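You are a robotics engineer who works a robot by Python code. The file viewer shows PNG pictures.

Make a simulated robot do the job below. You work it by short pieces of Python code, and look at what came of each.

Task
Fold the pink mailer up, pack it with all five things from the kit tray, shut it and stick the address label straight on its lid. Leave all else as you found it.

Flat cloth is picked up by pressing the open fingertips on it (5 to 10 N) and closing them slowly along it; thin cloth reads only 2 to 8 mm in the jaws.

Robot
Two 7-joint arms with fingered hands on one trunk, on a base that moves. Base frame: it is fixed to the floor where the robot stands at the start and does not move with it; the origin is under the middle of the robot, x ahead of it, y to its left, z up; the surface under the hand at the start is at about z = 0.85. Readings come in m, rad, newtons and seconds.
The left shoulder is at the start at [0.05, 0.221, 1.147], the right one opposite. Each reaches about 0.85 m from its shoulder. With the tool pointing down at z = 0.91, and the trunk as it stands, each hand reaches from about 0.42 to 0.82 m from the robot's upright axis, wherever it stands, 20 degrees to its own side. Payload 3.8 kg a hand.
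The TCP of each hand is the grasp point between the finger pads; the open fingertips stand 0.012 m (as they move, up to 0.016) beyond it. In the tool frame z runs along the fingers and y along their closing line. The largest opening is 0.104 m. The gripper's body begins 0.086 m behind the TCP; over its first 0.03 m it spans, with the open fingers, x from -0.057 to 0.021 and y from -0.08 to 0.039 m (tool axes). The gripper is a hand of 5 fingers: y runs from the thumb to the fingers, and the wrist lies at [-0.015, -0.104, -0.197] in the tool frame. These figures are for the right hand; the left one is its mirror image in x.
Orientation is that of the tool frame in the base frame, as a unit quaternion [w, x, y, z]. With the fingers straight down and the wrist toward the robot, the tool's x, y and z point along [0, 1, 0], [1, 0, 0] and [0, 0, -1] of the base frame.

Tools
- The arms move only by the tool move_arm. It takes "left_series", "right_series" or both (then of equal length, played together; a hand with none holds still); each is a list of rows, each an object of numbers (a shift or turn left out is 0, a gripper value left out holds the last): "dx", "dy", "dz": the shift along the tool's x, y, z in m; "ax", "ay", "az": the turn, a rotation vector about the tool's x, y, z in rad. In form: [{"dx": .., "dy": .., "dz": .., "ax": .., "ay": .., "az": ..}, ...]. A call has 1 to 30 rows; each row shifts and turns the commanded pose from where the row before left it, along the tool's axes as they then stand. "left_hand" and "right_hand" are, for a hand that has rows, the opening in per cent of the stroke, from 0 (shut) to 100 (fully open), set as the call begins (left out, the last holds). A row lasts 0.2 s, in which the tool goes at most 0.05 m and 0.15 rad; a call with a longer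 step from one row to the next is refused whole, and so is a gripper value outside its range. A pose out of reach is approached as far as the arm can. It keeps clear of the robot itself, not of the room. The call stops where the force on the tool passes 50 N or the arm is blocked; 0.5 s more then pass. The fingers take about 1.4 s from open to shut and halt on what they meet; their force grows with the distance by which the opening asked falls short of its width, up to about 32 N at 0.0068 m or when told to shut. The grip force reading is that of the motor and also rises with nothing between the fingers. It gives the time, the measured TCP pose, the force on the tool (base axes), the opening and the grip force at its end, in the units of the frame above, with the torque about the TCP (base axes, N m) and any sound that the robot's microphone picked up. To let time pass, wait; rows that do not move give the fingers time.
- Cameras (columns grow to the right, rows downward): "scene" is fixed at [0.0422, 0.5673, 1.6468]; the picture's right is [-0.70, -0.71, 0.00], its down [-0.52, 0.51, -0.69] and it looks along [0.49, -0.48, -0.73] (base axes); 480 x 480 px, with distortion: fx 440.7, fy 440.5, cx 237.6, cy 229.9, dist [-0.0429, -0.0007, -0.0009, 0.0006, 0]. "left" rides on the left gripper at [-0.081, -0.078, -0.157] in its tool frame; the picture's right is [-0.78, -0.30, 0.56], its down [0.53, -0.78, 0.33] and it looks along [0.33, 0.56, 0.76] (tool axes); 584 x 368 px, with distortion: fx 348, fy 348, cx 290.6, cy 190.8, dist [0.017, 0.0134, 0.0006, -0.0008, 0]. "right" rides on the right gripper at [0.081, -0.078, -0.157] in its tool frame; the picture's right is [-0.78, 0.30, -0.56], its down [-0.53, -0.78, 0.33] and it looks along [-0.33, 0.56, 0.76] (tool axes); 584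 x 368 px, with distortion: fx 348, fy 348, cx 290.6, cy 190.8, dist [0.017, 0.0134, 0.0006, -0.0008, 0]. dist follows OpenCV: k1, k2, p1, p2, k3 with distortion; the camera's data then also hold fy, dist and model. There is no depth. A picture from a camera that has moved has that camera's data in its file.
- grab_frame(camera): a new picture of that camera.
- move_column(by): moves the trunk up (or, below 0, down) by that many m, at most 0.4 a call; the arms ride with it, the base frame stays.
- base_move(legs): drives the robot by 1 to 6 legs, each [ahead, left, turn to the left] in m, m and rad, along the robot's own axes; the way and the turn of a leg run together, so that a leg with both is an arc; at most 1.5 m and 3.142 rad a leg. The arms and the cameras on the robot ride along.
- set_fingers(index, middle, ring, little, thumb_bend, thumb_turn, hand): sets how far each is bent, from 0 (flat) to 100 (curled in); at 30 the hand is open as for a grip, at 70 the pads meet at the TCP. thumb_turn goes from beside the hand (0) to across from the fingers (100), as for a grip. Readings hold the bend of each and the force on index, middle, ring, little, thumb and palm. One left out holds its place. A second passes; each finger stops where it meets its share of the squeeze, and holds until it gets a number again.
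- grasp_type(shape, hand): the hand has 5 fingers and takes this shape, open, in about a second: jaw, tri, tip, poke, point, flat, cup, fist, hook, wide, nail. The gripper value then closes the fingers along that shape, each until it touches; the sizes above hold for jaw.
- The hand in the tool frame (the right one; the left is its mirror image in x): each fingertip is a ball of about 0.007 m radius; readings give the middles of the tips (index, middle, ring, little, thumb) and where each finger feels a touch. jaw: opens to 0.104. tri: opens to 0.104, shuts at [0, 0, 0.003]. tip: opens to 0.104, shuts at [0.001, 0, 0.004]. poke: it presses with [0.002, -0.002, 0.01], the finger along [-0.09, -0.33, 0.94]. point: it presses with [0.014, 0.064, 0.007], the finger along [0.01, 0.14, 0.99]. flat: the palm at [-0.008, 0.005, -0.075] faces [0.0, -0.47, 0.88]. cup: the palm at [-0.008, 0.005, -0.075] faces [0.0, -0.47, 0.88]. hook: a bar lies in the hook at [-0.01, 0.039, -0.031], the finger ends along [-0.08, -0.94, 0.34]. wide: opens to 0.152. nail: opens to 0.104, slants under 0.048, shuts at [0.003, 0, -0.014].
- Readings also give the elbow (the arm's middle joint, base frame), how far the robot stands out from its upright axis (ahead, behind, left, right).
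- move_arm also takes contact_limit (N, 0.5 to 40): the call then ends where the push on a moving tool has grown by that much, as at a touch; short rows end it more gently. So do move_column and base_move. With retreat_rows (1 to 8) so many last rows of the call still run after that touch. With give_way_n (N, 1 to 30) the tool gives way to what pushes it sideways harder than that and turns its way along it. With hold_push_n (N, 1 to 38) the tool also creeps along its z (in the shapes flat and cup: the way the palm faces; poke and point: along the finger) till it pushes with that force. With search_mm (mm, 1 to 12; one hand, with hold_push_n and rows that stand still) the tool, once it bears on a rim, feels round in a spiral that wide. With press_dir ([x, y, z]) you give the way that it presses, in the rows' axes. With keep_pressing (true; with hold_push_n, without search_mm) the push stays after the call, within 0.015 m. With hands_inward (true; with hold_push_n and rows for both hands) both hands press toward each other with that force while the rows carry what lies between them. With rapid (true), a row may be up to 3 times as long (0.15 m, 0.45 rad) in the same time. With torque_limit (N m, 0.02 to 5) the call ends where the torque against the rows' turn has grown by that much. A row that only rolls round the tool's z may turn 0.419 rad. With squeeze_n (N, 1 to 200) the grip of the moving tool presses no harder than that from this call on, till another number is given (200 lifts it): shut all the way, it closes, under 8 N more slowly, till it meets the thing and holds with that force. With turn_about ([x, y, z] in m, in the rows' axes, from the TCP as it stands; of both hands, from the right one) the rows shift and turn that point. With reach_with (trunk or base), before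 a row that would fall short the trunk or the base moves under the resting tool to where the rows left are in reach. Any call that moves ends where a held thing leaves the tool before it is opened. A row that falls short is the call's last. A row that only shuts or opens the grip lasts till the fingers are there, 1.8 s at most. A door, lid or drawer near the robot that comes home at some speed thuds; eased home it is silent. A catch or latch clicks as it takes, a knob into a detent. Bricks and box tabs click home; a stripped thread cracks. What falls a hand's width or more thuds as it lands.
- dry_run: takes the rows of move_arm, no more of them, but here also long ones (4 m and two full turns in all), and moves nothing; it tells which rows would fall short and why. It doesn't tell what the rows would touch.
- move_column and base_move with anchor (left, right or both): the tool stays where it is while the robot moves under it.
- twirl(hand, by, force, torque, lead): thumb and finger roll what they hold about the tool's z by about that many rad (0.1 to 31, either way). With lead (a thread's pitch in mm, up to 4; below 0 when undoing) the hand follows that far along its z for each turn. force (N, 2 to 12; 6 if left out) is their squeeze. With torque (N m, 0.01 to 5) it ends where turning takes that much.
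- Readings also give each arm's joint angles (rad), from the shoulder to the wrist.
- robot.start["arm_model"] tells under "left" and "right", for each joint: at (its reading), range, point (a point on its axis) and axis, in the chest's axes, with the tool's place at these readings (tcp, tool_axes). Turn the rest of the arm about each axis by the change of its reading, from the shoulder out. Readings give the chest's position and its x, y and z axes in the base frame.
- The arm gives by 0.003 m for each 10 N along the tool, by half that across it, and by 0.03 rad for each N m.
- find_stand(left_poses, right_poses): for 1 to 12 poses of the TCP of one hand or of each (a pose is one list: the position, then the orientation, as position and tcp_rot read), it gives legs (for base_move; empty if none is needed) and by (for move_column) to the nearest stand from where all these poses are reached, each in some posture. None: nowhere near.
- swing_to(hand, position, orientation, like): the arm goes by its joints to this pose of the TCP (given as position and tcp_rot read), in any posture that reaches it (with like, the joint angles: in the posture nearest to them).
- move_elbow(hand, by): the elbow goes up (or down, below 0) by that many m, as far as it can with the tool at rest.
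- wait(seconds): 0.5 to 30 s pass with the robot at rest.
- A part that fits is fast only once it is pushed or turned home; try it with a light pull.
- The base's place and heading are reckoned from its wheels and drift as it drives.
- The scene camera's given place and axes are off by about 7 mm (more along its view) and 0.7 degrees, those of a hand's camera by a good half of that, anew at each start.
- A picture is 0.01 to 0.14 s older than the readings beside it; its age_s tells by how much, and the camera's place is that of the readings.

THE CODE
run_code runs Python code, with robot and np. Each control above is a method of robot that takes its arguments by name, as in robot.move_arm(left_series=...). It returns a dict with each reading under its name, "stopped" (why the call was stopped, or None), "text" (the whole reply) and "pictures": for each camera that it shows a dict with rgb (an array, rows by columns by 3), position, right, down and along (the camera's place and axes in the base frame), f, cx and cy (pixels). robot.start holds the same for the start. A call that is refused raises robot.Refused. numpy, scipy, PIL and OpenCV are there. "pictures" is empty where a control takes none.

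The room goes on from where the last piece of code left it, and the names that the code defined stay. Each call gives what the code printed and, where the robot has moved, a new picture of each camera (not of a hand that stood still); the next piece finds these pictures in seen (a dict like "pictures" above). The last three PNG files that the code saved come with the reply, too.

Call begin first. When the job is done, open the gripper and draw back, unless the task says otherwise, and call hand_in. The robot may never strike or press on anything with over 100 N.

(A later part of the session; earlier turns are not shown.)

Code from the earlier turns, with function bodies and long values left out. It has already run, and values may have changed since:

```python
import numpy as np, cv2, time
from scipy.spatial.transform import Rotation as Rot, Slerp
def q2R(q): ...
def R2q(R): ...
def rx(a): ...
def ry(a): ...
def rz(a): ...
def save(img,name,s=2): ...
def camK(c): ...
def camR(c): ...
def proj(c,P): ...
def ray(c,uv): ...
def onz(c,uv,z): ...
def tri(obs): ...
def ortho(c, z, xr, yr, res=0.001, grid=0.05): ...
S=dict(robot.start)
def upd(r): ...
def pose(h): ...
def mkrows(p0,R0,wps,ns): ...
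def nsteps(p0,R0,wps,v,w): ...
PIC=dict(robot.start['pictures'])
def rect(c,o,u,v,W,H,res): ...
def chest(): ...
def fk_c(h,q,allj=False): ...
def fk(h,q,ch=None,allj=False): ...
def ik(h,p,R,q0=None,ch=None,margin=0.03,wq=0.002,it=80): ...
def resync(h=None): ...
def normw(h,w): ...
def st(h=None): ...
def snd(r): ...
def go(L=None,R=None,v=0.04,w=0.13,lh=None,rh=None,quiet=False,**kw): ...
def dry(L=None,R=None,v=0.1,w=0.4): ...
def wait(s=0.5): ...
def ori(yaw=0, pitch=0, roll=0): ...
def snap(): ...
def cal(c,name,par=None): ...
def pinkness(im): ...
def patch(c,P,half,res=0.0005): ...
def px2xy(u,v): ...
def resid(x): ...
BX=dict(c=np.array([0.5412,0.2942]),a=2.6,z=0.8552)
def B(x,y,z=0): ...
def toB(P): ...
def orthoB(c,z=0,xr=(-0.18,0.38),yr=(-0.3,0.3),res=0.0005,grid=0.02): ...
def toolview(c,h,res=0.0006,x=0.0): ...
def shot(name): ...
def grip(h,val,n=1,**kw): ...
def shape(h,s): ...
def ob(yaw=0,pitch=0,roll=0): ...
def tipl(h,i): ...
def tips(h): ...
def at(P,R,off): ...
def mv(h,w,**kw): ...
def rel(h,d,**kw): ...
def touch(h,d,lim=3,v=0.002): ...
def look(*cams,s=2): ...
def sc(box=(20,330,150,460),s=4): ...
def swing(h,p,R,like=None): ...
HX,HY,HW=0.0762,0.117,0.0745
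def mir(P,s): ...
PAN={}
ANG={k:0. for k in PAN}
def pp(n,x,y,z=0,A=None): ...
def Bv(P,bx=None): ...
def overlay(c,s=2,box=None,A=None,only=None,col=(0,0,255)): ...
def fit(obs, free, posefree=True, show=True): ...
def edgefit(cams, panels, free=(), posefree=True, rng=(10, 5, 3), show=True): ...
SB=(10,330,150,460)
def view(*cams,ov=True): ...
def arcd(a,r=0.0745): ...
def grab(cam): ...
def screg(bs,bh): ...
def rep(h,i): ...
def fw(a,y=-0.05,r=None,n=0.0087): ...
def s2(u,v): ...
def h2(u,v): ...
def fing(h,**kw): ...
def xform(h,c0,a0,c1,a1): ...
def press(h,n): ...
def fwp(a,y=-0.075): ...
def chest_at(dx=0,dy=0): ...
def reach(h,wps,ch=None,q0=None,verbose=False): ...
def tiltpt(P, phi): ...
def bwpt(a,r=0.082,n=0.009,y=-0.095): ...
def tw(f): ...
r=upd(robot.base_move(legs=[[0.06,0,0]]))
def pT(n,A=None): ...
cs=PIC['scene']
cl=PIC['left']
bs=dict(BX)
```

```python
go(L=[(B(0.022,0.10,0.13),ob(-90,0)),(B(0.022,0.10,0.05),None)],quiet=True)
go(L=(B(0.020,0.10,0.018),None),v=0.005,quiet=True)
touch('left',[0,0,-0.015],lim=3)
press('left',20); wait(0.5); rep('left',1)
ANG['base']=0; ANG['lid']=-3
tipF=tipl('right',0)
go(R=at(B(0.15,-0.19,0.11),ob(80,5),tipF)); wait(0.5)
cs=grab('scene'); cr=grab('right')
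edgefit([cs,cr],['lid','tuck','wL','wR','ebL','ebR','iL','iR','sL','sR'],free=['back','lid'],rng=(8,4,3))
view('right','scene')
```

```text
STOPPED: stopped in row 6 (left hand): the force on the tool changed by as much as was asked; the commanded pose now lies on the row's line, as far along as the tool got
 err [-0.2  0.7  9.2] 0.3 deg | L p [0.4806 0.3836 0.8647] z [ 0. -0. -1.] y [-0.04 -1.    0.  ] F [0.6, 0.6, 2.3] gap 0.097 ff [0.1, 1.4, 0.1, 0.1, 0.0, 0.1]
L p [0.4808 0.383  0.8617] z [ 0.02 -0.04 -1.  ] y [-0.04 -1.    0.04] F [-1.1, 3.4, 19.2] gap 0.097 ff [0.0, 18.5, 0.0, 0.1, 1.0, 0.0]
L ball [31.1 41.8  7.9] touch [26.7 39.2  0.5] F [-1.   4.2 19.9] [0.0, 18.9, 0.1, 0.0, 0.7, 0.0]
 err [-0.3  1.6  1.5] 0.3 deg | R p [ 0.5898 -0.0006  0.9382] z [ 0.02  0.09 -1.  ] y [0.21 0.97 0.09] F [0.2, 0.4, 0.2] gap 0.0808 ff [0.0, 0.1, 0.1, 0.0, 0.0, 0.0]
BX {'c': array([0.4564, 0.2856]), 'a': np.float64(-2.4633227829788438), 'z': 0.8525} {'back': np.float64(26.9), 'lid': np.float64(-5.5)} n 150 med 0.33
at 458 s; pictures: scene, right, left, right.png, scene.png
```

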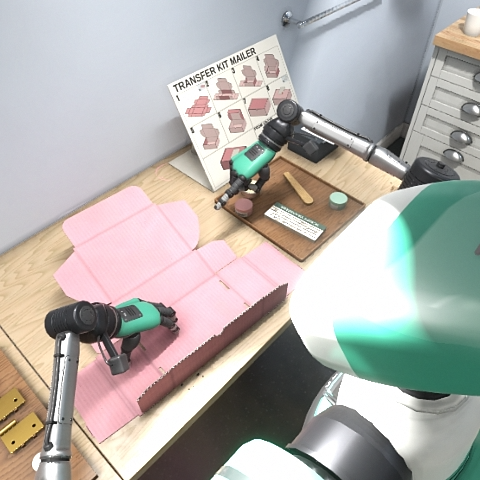

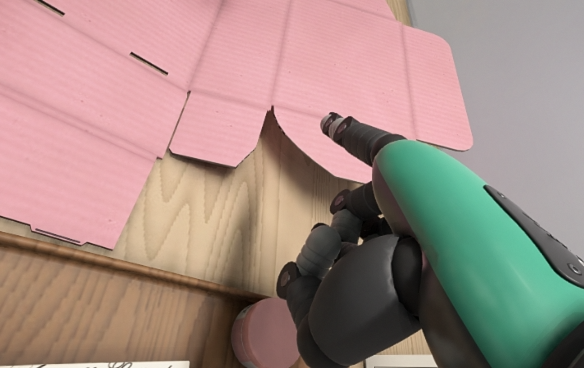

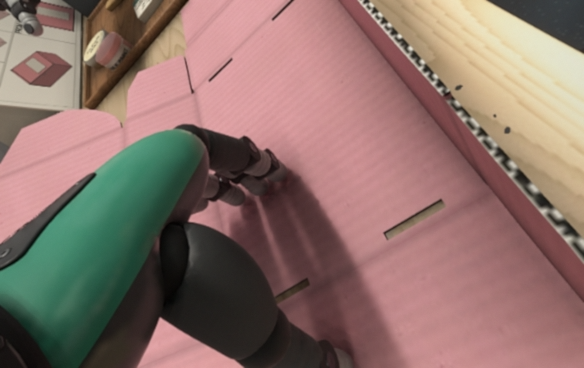

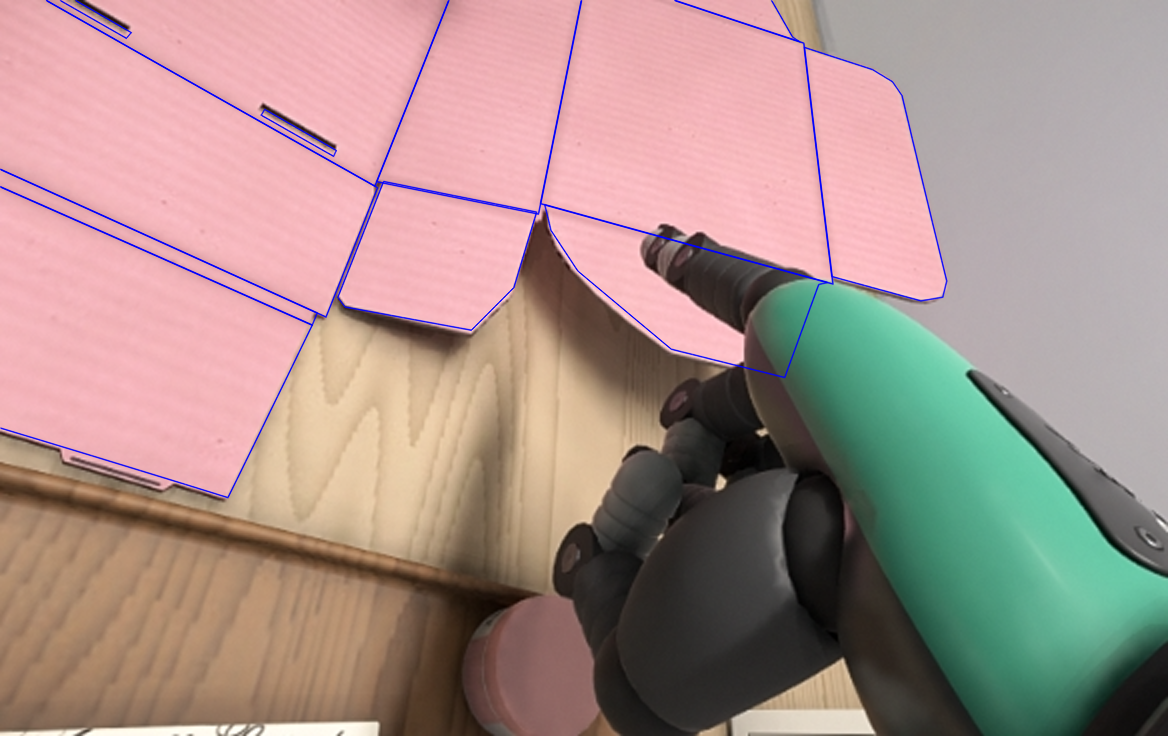

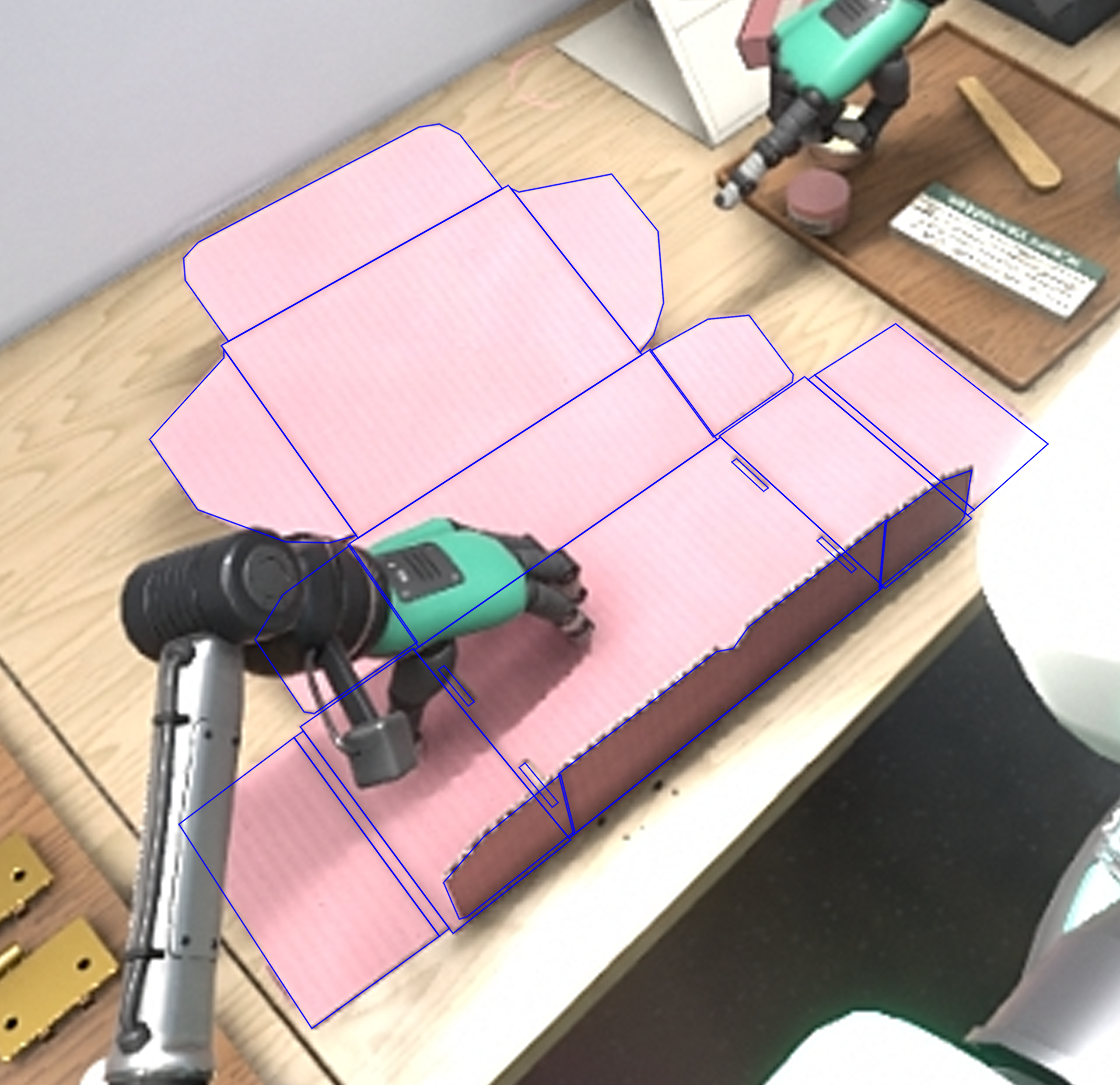

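```python
go(R=(B(0.05,-0.17,0.13),ob(85,0)),quiet=True)
shape('right','jaw')
go(R=[(B(0.02,-0.115,0.11),ob(90,0)),(B(0.02,-0.115,0.025),None)],quiet=True)
touch('right',[0,0,-0.02],lim=3)
press('right',20); wait(0.5); rep('right',1)
rel('left',[0,0,0.04],quiet=True); resync('left')
go(L=[(B(0.02,0.12,0.13),ob(-90,0)),(B(0.06,0.27,0.15),ob(-80,10))],quiet=True)
shape('left','flat'); wait(1.0); print(S['left_fingertips'],S['left_bend'])
fing('left',thumb_bend=0,thumb_turn=0); wait(1.5); print(S['left_fingertips'],S['left_bend'])
view('left','scene')
```

```text
STOPPED: stopped in row 9 (right hand): the force on the tool changed by as much as was asked; the commanded pose now lies on the row's line, as far along as the tool got
 err [1.2 0.7 7. ] 0.5 deg | R p [0.4727 0.1706 0.8645] z [ 0.01 -0.   -1.  ] y [0.04 1.   0.  ] F [-0.4, -0.2, 1.1] gap 0.0976 ff [0.0, 1.5, 0.0, 0.0, 0.0, 0.1]
R p [0.473  0.1704 0.8632] z [ 0.02  0.03 -1.  ] y [0.04 1.   0.03] F [-1.7, -6.2, 22.0] gap 0.0949 ff [0.0, 17.5, 0.0, 0.0, 4.1, 0.0]
R ball [ 32.8 -55.    8. ] touch [ 29.  -51.8   1.3] F [-2.  -6.8 21.7] [0.0, 17.2, 0.0, 0.0, 4.1, 0.0]
 err [ 1.5 -3.1 -9.4] 2.4 deg | L p [0.4823 0.3799 0.8923] z [ 0.01 -0.   -1.  ] y [-0.04 -1.   -0.  ] F [0.3, 0.6, 0.8] gap 0.0952 ff [0.0, 0.0, 0.1, 0.0, 0.0, 0.1]
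[[-0.0106, 0.0963, -0.0239], [0.0115, 0.1069, -0.0199], [0.0321, 0.0965, -0.0247], [0.0545, 0.0746, -0.0359], [-0.0415, 0.0564, -0.0468]] [1.0, 0.0, 0.0, 1.0, 70.0, 0.0]
[[-0.0106, 0.0963, -0.0239], [0.0115, 0.1069, -0.0199], [0.0321, 0.0965, -0.0247], [0.0545, 0.0746, -0.0359], [-0.107, -0.0448, -0.0893]] [1.0, 0.0, 0.0, 1.0, 5.0, 0.0]
at 479 s; pictures: scene, right, left, left.png, scene.png
```

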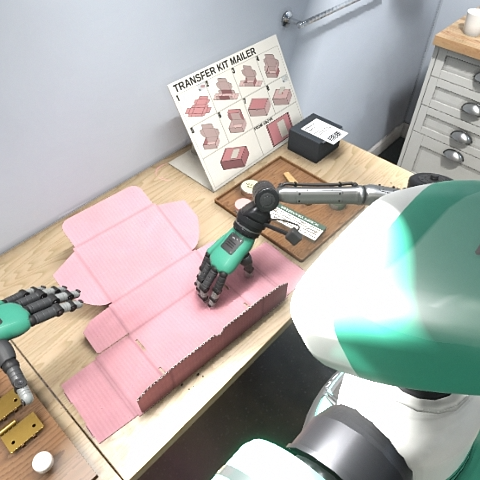

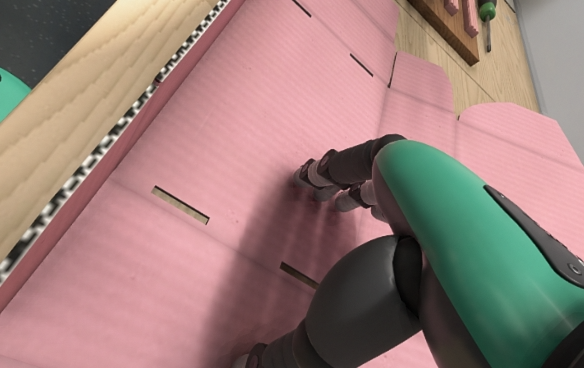

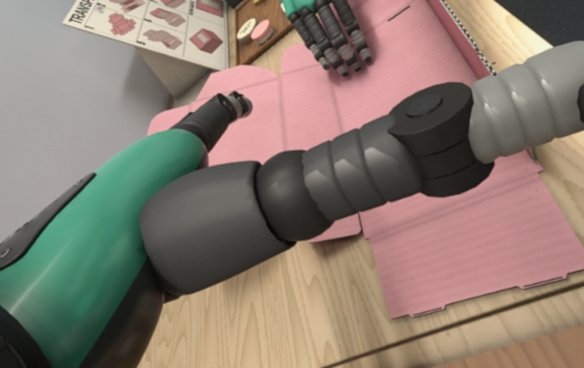

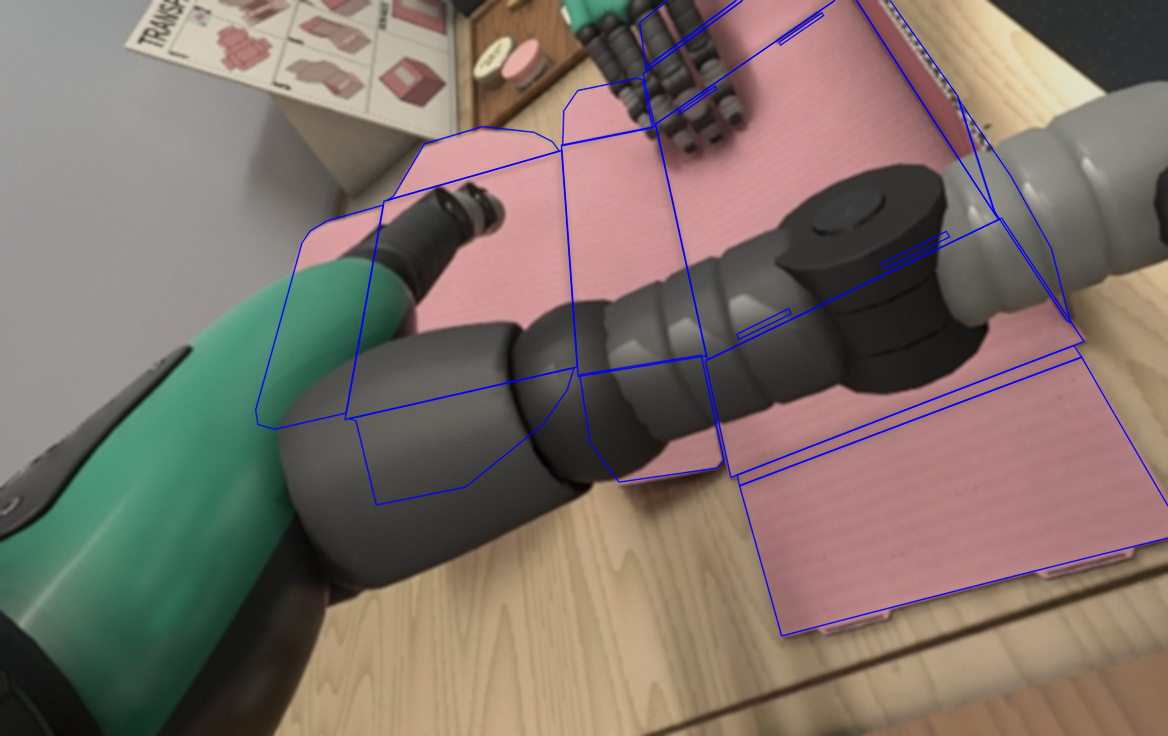

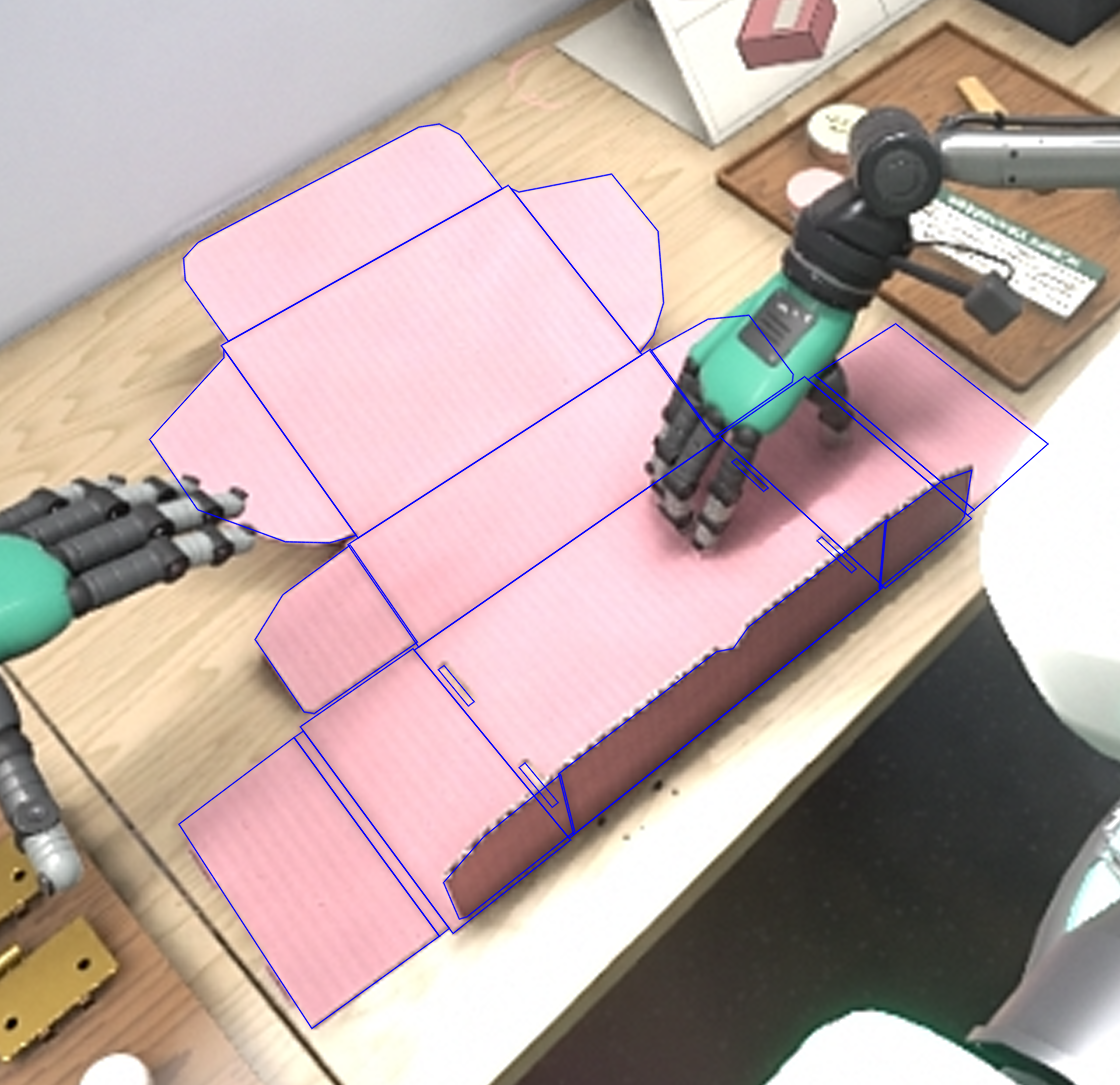

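```python
tipF=tipl('left',0); Rl=ob(-88,23)
wp=[at(B(0.152,0.205,0.09),Rl,tipF),at(B(0.152,0.195,0.045),Rl,tipF)]
dry(L=wp+[at(B(0.152,0.1,0.022),Rl,tipF)])
go(L=wp,v=0.02); wait(0.5); print(tips('left'))
go(L=[at(B(0.152,0.145,0.030),Rl,tipF),at(B(0.152,0.098,0.024),Rl,tipF)],v=0.005,contact_limit=5); wait(0.5); print(tips('left')); rep('left',0)
view('right','scene')
```

```text
left hand would fall short: row 2, 3, 4 (row 2: the arm is stretched; short by 0.023 m and 0.035 rad; the last pose is in reach with the trunk moved by -0.1 m; with reach_with the robot looks for a place from which the rows are in reach)
left fingertips at the last pose, as now bent (base frame): [[0.611, 0.381, 0.872], [0.633, 0.37, 0.872], [0.655, 0.379, 0.872], [0.678, 0.404, 0.875], [0.517, 0.537, 0.877]]
  >> left hand out of reach, approached as far as the arm can: row 7 (row 7: the arm is stretched; short by 0.005 m and 0.0 rad)
 err [-14.6  11.1  62.3] 2.0 deg | L p [0.6133 0.5642 0.9002] z [-0.   -0.36 -0.93] y [ 0.01 -0.93  0.36] F [1.0, 0.2, 0.8] gap 0.1672 ff [0.0, 0.0, 0.0, 0.0, 0.0, 0.0]
[[0.139  0.2034 0.1049]
 [0.1617 0.1932 0.1048]
 [0.1817 0.2057 0.1054]
 [0.2028 0.2313 0.1078]
 [0.0347 0.3534 0.1154]]
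  >> left hand out of reach, approached as far as the arm can: row 9 (row 9: the arm is stretched; short by 0.006 m and 0.0 rad)
 err [-7.  82.6 52.9] 1.9 deg | L p [0.6167 0.5388 0.8698] z [ 0.01 -0.37 -0.93] y [ 0.01 -0.93  0.37] F [0.4, -0.3, -0.1] gap 0.1673 ff [0.0, 0.0, 0.1, 0.0, 0.0, 0.1]
[[0.1428 0.1787 0.0747]
 [0.1654 0.1685 0.0749]
 [0.1854 0.1811 0.0756]
 [0.2064 0.2067 0.0781]
 [0.0382 0.3285 0.0838]]
L ball [142.8 178.7  74.7] touch None F [ 0.3 -0.2 -0.2] [0.0, 0.0, 0.0, 0.0, 0.0, 0.0]
at 488 s; pictures: scene, left, right.png, scene.png
```

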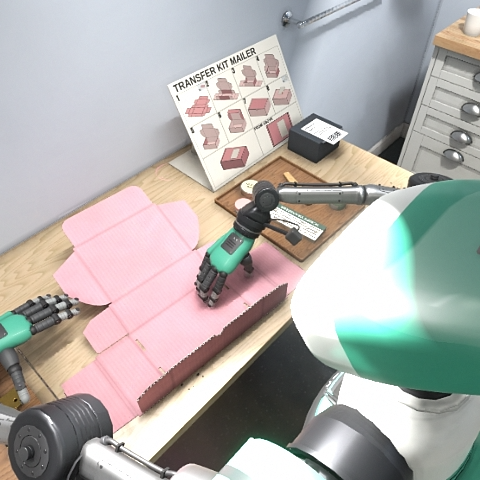

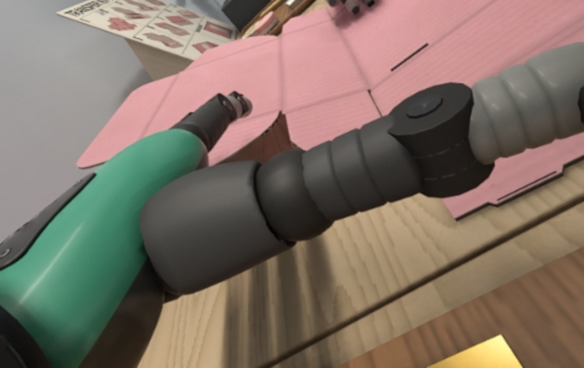

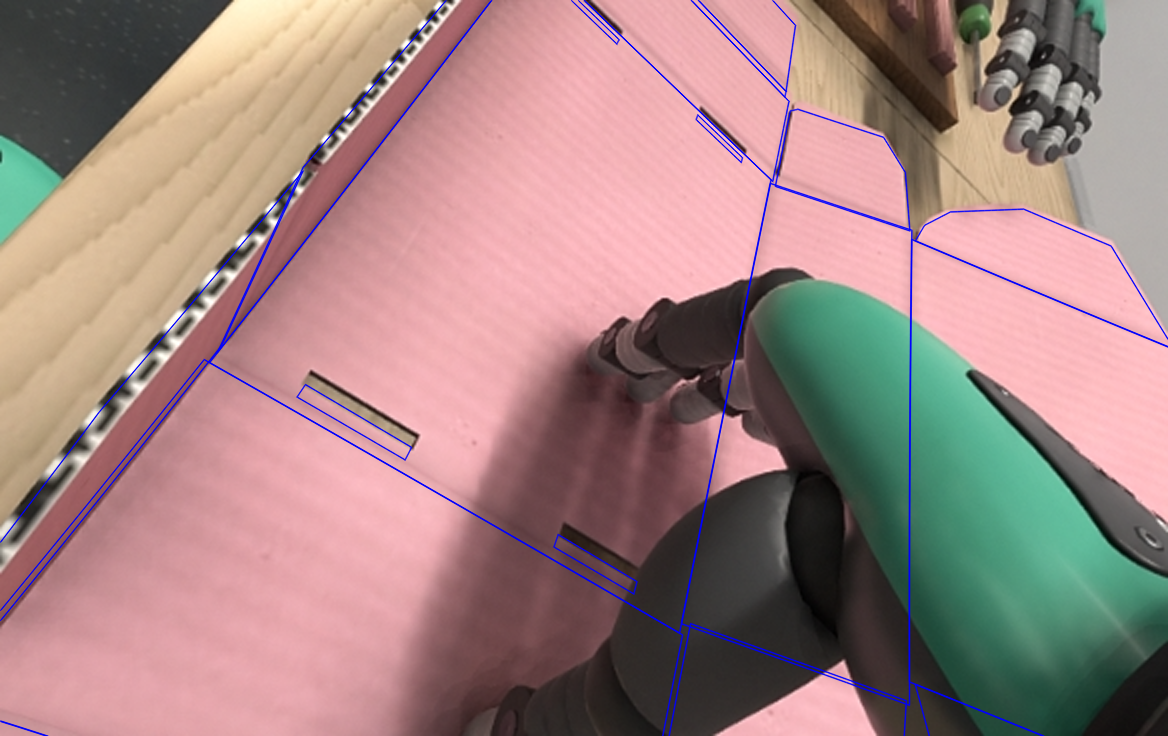

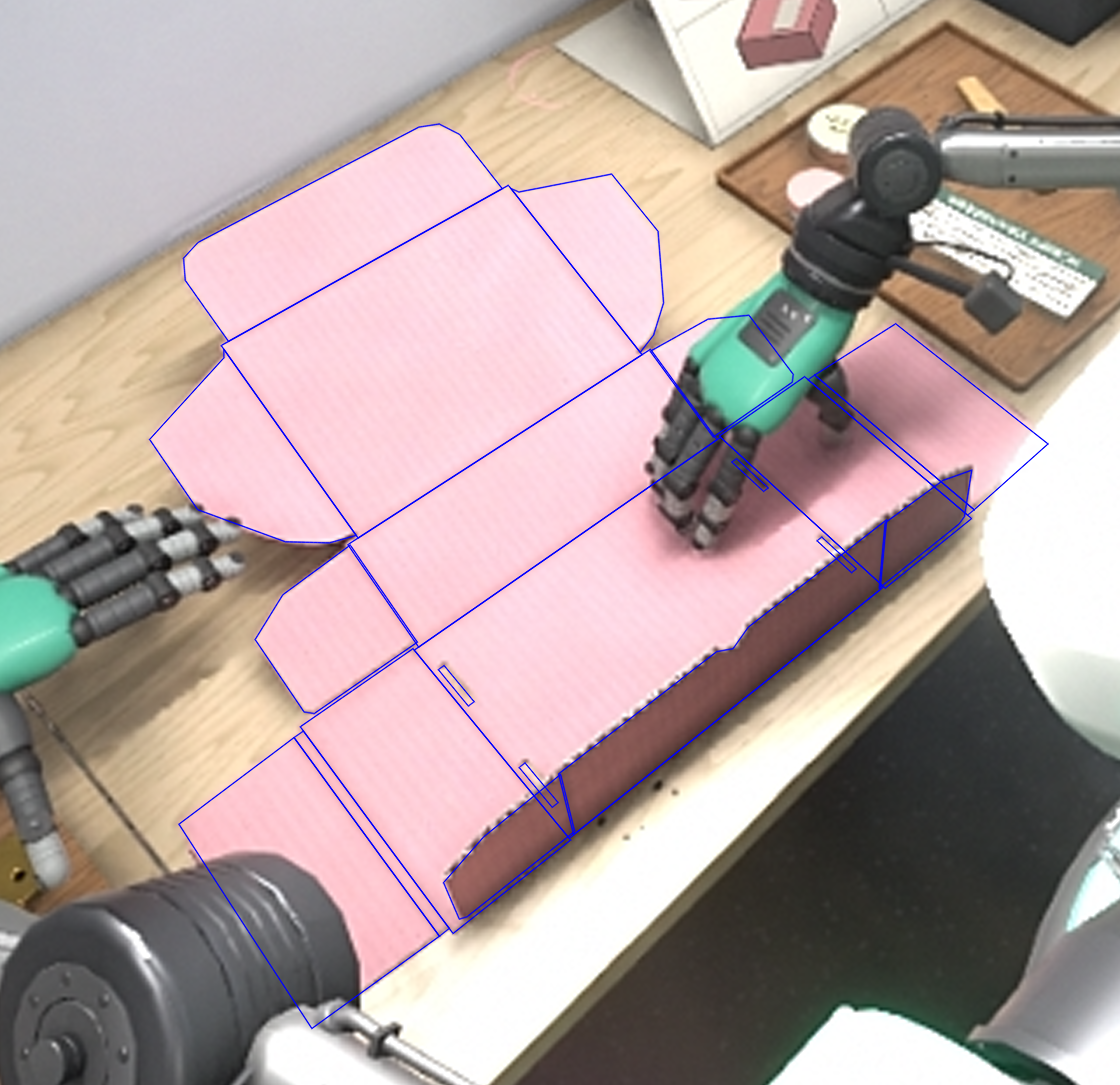

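```python
src=open('lib4.py').read()
src=src.replace("            print('STOPPED:',r['stopped']); break","            print('STOPPED:',r['stopped'][:70]); break\n        if 'out of reach' in r['text']:\n            resync(); st(); raise RuntimeError('fell short')")
open('lib4.py','w').write(src)
i0=src.index('def go('); i1=src.index('def dry('); exec(src[i0:i1])
def ok(**kw):
    import io,contextlib
    b=io.StringIO()
    with contextlib.redirect_stdout(b): r=dry(**kw)
    if 'every row is in reach' not in r['text']: raise RuntimeError(r['text'][:400])
go(L=at(B(0.07,0.22,0.11),Rl,tipF),quiet=True)
r=upd(robot.base_move(legs=[[0.065,0,0]],anchor='right')); print(r['stopped'],S['robot x, y, heading']); resync()
wait(0.5); rep('right',1); st()
cs=grab('scene'); cr=grab('right'); cl=grab('left')
PN=['lid','tuck','wL','wR','ebL','ebR','iL','iR','sL','sR']
edgefit([cs],PN,free=['back','lid'],rng=(6,3)); bs=dict(BX)
edgefit([cr,cl],PN,rng=(8,4,3))
view('right','left')
```

```text
None [0.0784, 0.2847, 0.033]
R ball [ 33.1 -54.3   7.2] touch [ 30.1 -52.1   0.3] F [ 1.1 -3.1 18.7] [0.1, 13.8, 0.1, 0.0, 4.8, 0.1]
L p [0.6114 0.5813 0.9012] z [-0.01 -0.39 -0.92] y [-0.01 -0.92  0.39] F [1.0, 1.1, 0.2] gap 0.1673 ff [0.1, 0.1, 0.0, 0.1, 0.0, 0.1]
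R p [0.4731 0.17   0.862 ] z [ 0.01  0.02 -1.  ] y [0.04 1.   0.02] F [-0.4, -2.3, 19.1] gap 0.0949 ff [0.1, 13.8, 0.1, 0.0, 4.8, 0.1]
BX {'c': array([0.4569, 0.287 ]), 'a': np.float64(-2.4603364761051227), 'z': 0.8525} {'back': np.float64(31.6), 'lid': np.float64(-11.4)} n 89 med 0.26
BX {'c': array([0.4544, 0.2866]), 'a': np.float64(-3.3438253873602726), 'z': 0.8525} {} n 62 med 0.59
at 498 s; pictures: scene, left, right.png, left.png
```

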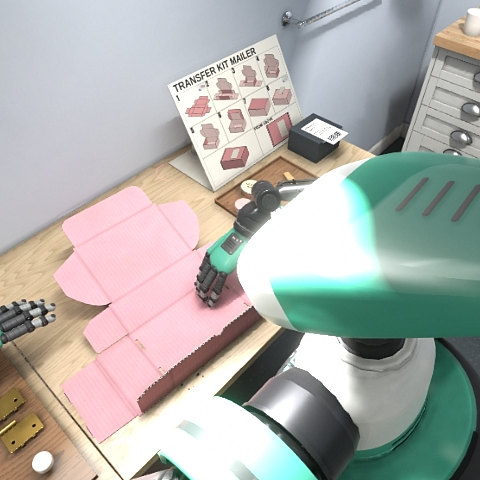

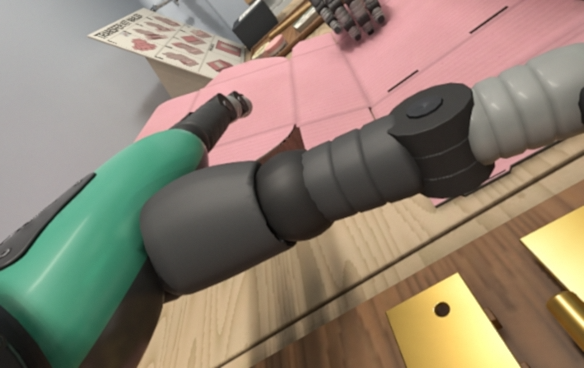

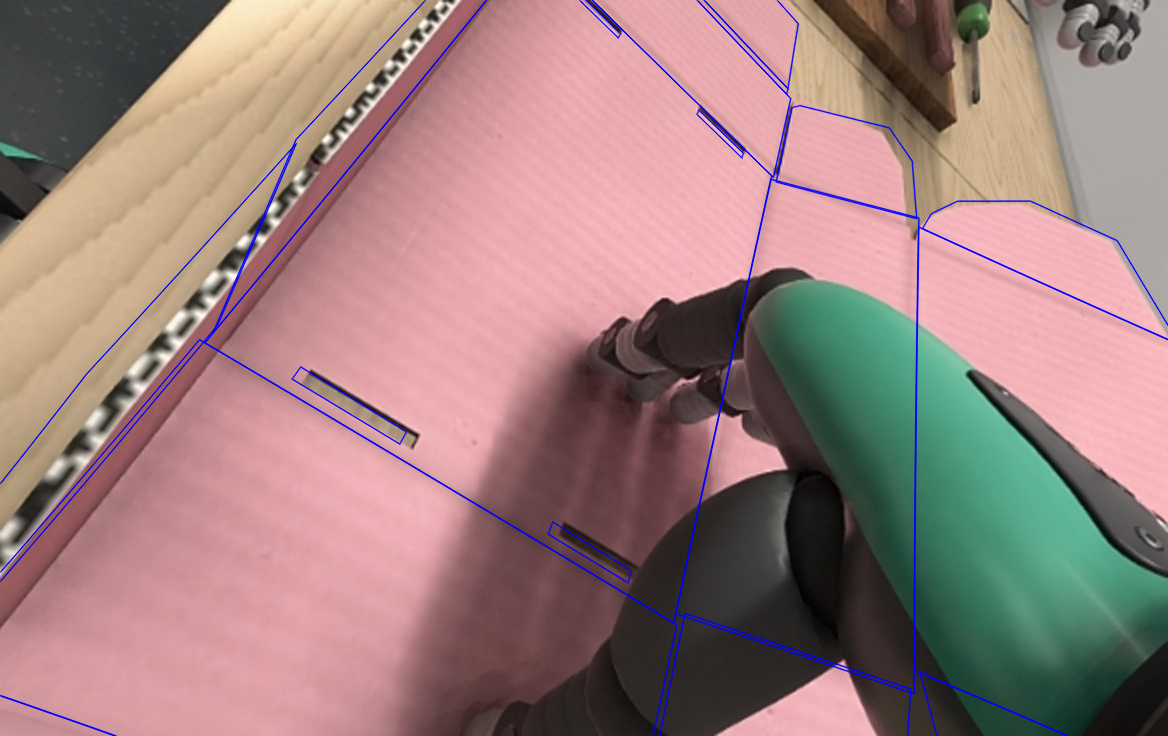

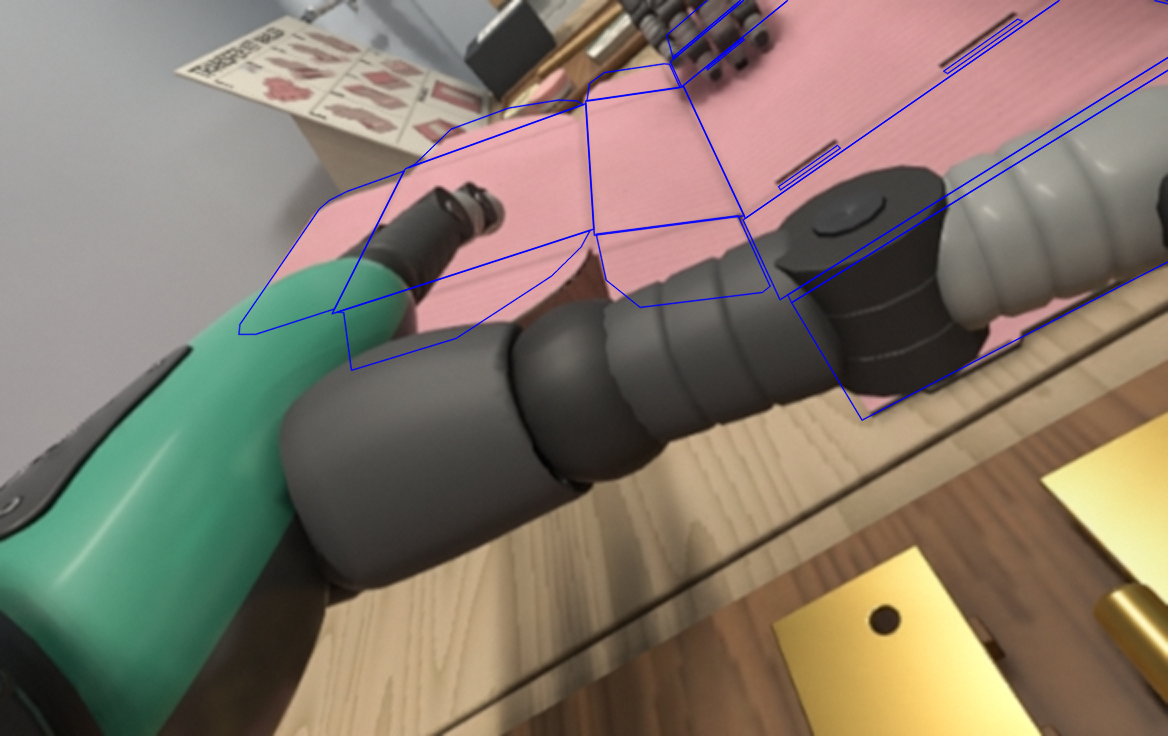

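```python
BX.update(c=np.array([0.4564,0.2866]),a=-2.46); ANG.update(back=24.5,lid=-2.5)
wp=[at(B(0.152,0.205,0.09),Rl,tipF),at(B(0.152,0.195,0.043),Rl,tipF)]
w2=[at(B(0.152,0.145,0.028),Rl,tipF),at(B(0.152,0.098,0.023),Rl,tipF)]
ok(L=wp+w2)
go(L=wp,v=0.02); wait(0.5); print(tips('left'),S['left_elbow'])
go(L=w2,v=0.005,contact_limit=5); wait(0.5); print(tips('left')); rep('left',0)
view('right')
```

```text
err [-1.9 -0.9  0.5] 0.4 deg | L p [0.626  0.5532 0.8364] z [-0.   -0.39 -0.92] y [-0.01 -0.92  0.39] F [-0.1, 0.7, -0.7] gap 0.1678 ff [0.0, 0.0, 0.0, 0.1, 0.0, 0.0]
[[0.15   0.1939 0.0431]
 [0.1725 0.1834 0.0435]
 [0.1927 0.1955 0.0439]
 [0.2143 0.2207 0.0457]
 [0.0486 0.3461 0.0489]] [0.321, 0.6727, 1.0121]
 err [-3.  -0.  -0.5] 0.5 deg | L p [0.6207 0.4572 0.8154] z [-0.   -0.39 -0.92] y [-0.02 -0.92  0.39] F [-0.8, 1.5, -1.6] gap 0.1672 ff [2.1, 0.0, 0.0, 0.1, 0.0, 0.1]
[[0.1466 0.0979 0.0213]
 [0.1708 0.0866 0.0221]
 [0.1911 0.0985 0.0234]
 [0.2128 0.1237 0.0253]
 [0.0478 0.25   0.0279]]
L ball [146.6  97.9  21.3] touch [148.2 123.5  40.7] F [-0.8  1.5 -1.2] [2.0, 0.0, 0.0, 0.0, 0.1, 0.0]
at 508 s; pictures: scene, left, right.png
```

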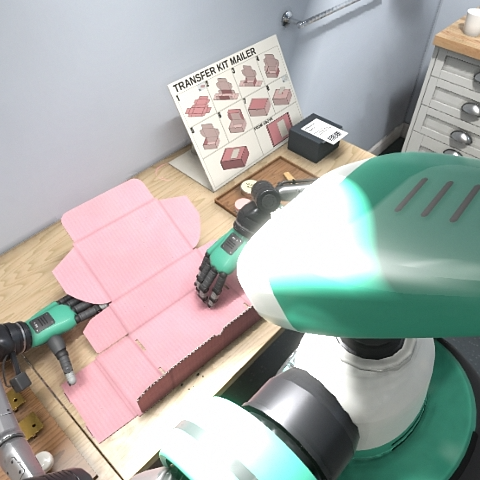

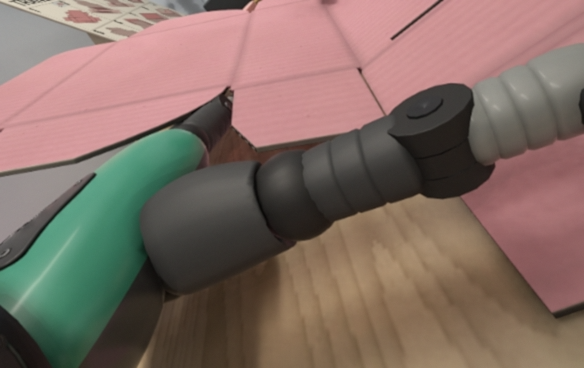

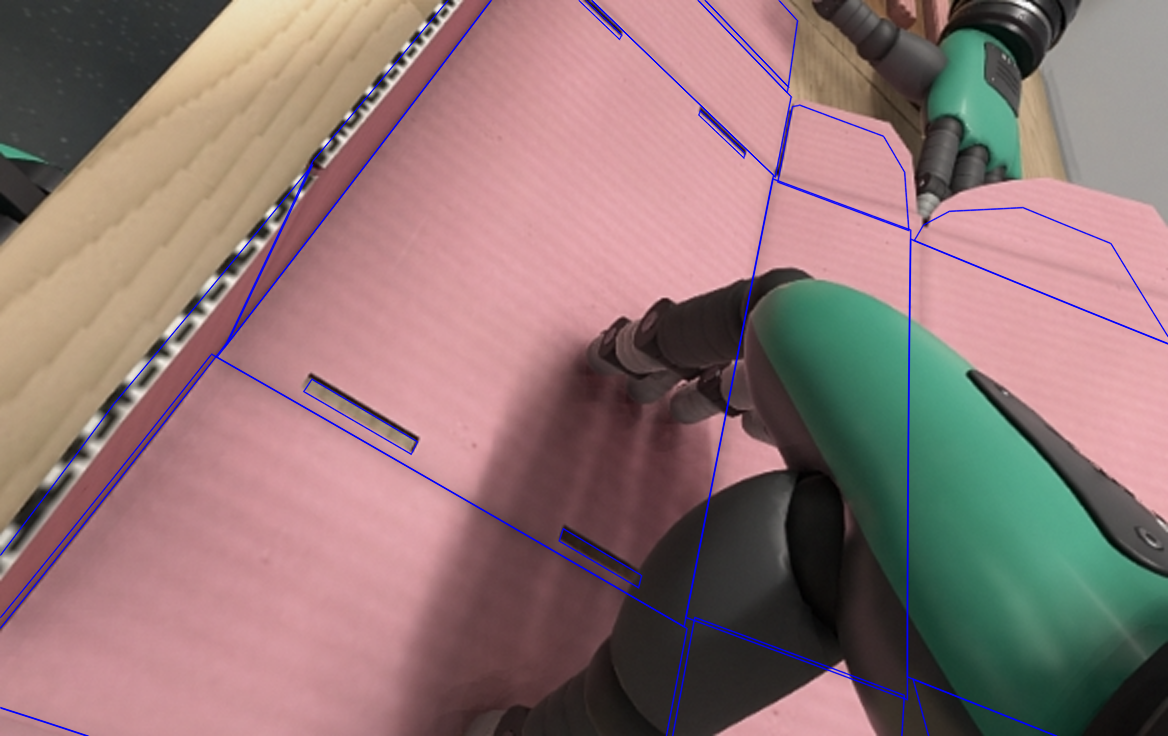

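```python
def bw(a,r=0.080,n=0.009,y=0.095):
    aa=np.radians(a); return at(B(HX+r*np.cos(aa)+n*np.sin(aa),y,r*np.sin(aa)-n*np.cos(aa)),ob(-89,np.interp(a,[25,45,62],[23,31,38])),tipF)
ok(L=[bw(a) for a in (30,45,60,78,100,130)])
prev=24
for a in (40,55,68,78):
    go(L=[bw(b) for b in np.linspace(prev+3,a,4)],v=0.008,quiet=True); wait(0.5); print(a,end=' '); rep('left',0); prev=a
    if np.linalg.norm(S['left_mean force'])>9: break
ANG['back']=a; save(overlay(grab('scene'),3.5,SB),'a.png',1)
go(L=[bw(b) for b in np.linspace(a,42,8)],v=0.008,quiet=True); wait(0.5); rep('left',0)
ANG['back']=50; view('right')
```

```text
40 L ball [139.4  96.9  40.8] touch [137.1 122.7  57. ] F [-0.1  0.7 -3.6] [3.1, 0.0, 0.0, 0.0, 0.0, 0.0]
55 L ball [129.   95.9  55.8] touch [121.9 120.2  66.5] F [ 1.6 -0.3 -3.1] [3.0, 0.1, 0.0, 0.0, 0.1, 0.0]
68 L ball [114.6  95.2  66.9] touch [108.5 120.4  73.2] F [ 2.4 -0.3 -1.9] [3.0, 0.1, 0.1, 0.0, 0.1, 0.0]
78 L ball [100.2  95.6  73.8] touch [ 93.6 118.   77.8] F [ 2.4  0.5 -1.8] [3.0, 0.0, 0.0, 0.1, 0.0, 0.0]
L ball [140.1  97.3  46.2] touch [138.1 134.4  63.9] F [ 0.3  0.3 -0.6] [0.4, 0.0, 0.0, 0.0, 0.0, 0.0]
at 522 s; pictures: scene, left, a.png, right.png
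```

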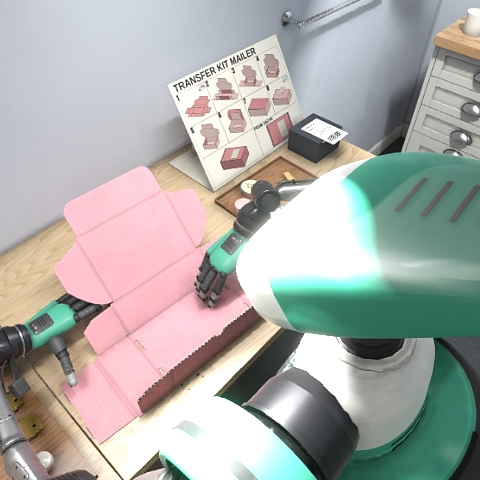

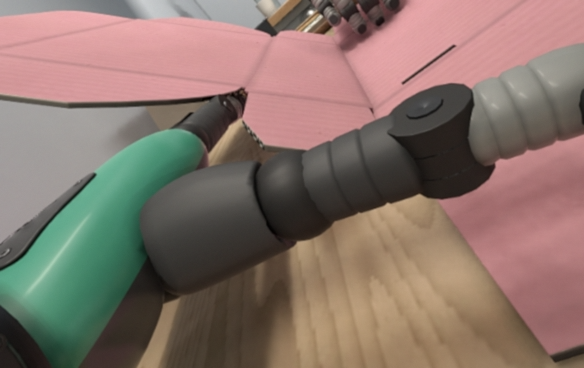

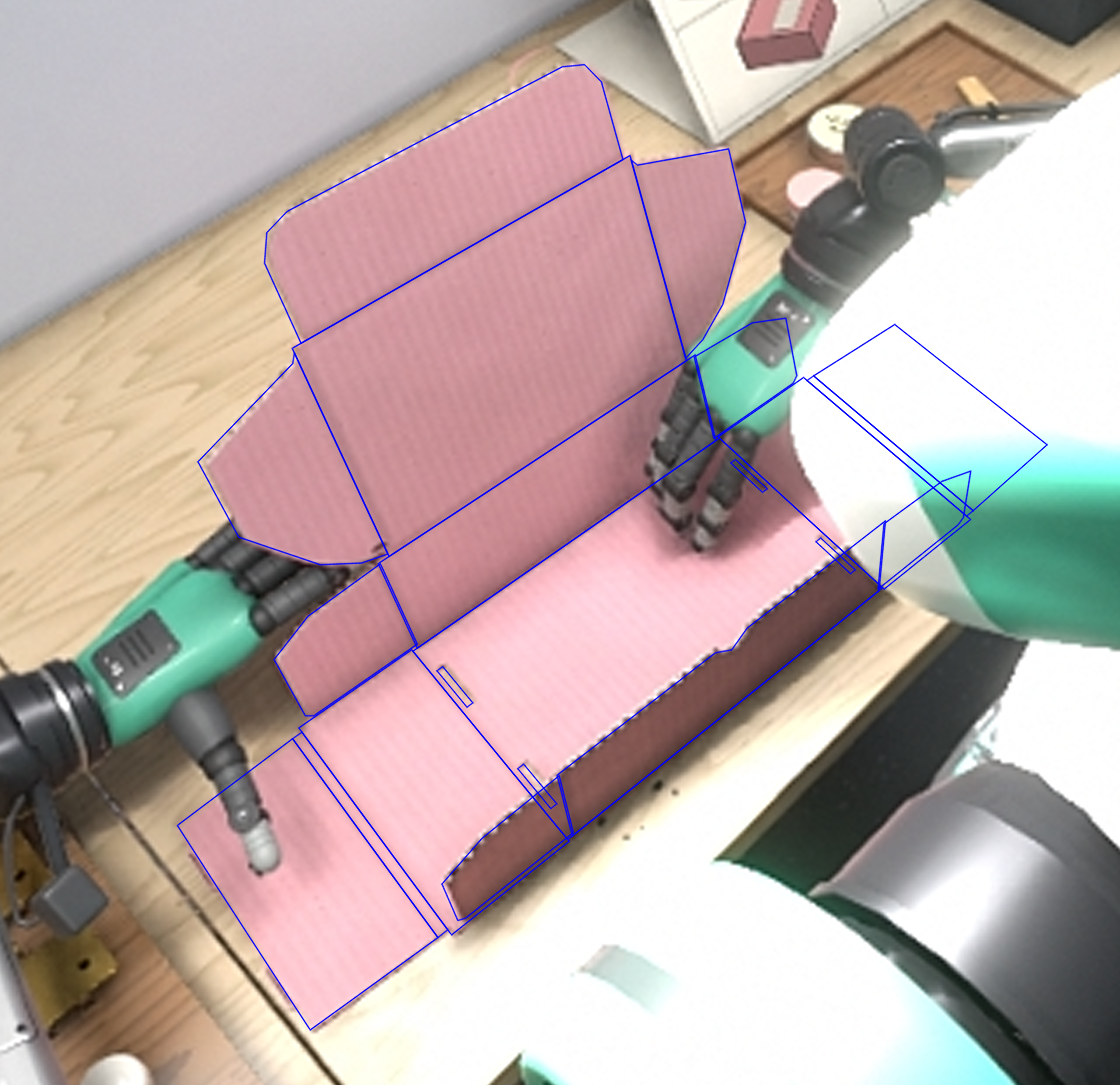

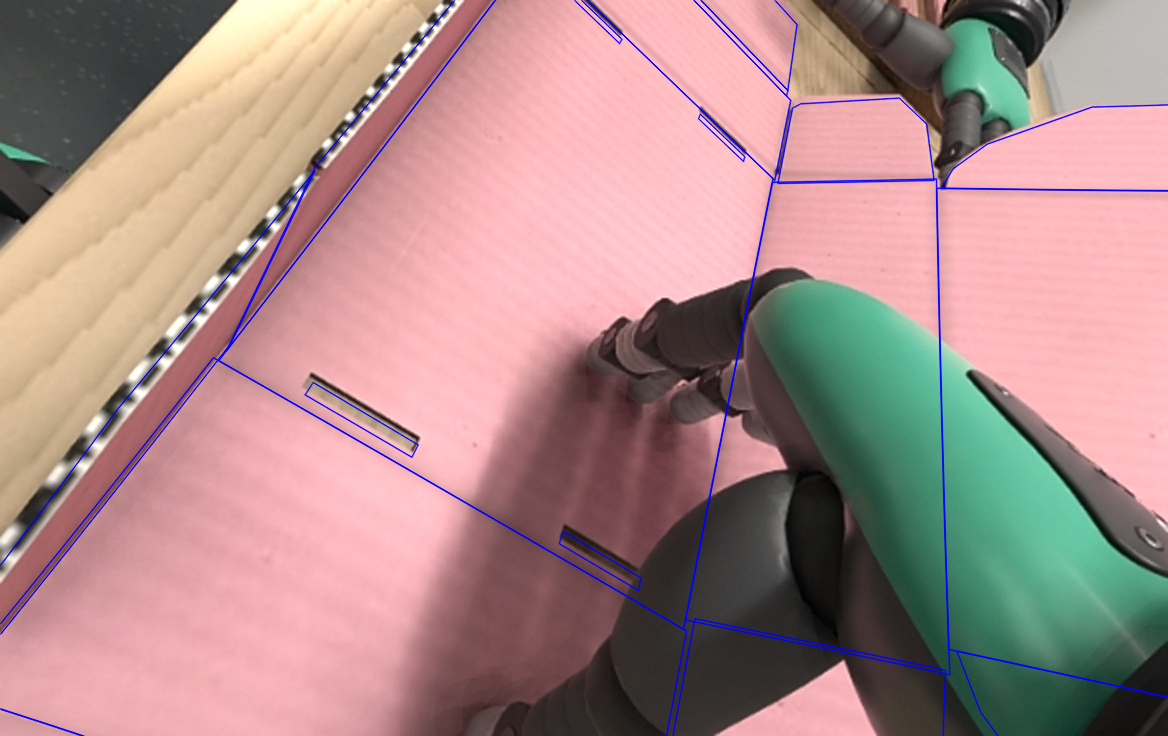

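```python
rel('right',[0,0,0.03],quiet=True); resync('right')
ok(R=(B(-0.034,-0.115,0.022),ob(90,0)))
go(R=(B(-0.034,-0.115,0.024),ob(90,0)),v=0.015,quiet=True)
touch('right',[0,0,-0.02],lim=3)
press('right',22); wait(0.5); rep('right',1)
prev=45
for a in (80,95,105,113):
    go(L=[bw(b) for b in np.linspace(prev+3,a,max(2,int((a-prev)/5)))],v=0.008,quiet=True); wait(0.5); print(a,end=' '); rep('left',0); prev=a
    if np.linalg.norm(S['left_mean force'])>7: break
rep('right',1)
ANG['back']=a; view('scene','left')
```

```text
err [-2.2  0.8 -9.7] 1.6 deg | R p [0.4708 0.1705 0.8823] z [-0. -0. -1.] y [ 0.04  1.   -0.  ] F [0.0, -0.1, -0.4] gap 0.1039 ff [0.0, 0.1, 0.0, 0.0, 0.0, 0.0]
STOPPED: stopped in row 9 (right hand): the force on the tool changed by as muc
 err [ 0.9 -0.9  8.6] 0.2 deg | R p [0.4184 0.1723 0.8651] z [ 0.  0. -1.] y [0.04 1.   0.  ] F [-0.1, -1.7, 1.6] gap 0.1039 ff [0.1, 2.8, 0.1, 0.0, 0.0, 0.1]
R p [0.4176 0.1736 0.8629] z [ 0.02  0.03 -1.  ] y [0.04 1.   0.03] F [-1.0, -5.3, 22.7] gap 0.1038 ff [0.0, 20.3, 0.0, 0.1, 2.5, 0.0]
R ball [-22.3 -56.3   8.9] touch [-26.9 -53.    0.1] F [-1.3 -6.2 22.9] [0.0, 19.8, 0.0, 0.0, 2.9, 0.0]
80 L ball [99.3 96.4 76.4] touch [ 91.4 119.1  80.8] F [ 1.7  0.9 -1.5] [2.3, 0.1, 0.0, 0.0, 0.0, 0.0]
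95 L ball [78.4 97.5 79.4] touch [ 70.8 118.6  82.2] F [ 2.2  0.7 -1.2] [2.1, 0.0, 0.0, 0.0, 0.0, 0.0]
105 L ball [65.6 96.3 80. ] touch [ 57.  116.8  81.4] F [ 2.2 -1.1 -0.5] [2.1, 0.0, 0.0, 0.1, 0.0, 0.1]
113 L ball [53.7 96.2 76.5] touch [ 46.6 115.3  77. ] F [ 2.6  0.2 -0.2] [2.2, 0.1, 0.1, 0.1, 0.0, 0.1]
R ball [-22.7 -52.8   7. ] touch [-25.9 -49.5  -0.1] F [-0.7 -2.2 22.6] [0.1, 21.6, 0.0, 0.0, 0.8, 0.0]
at 538 s; pictures: scene, right, left, scene.png, left.png
```

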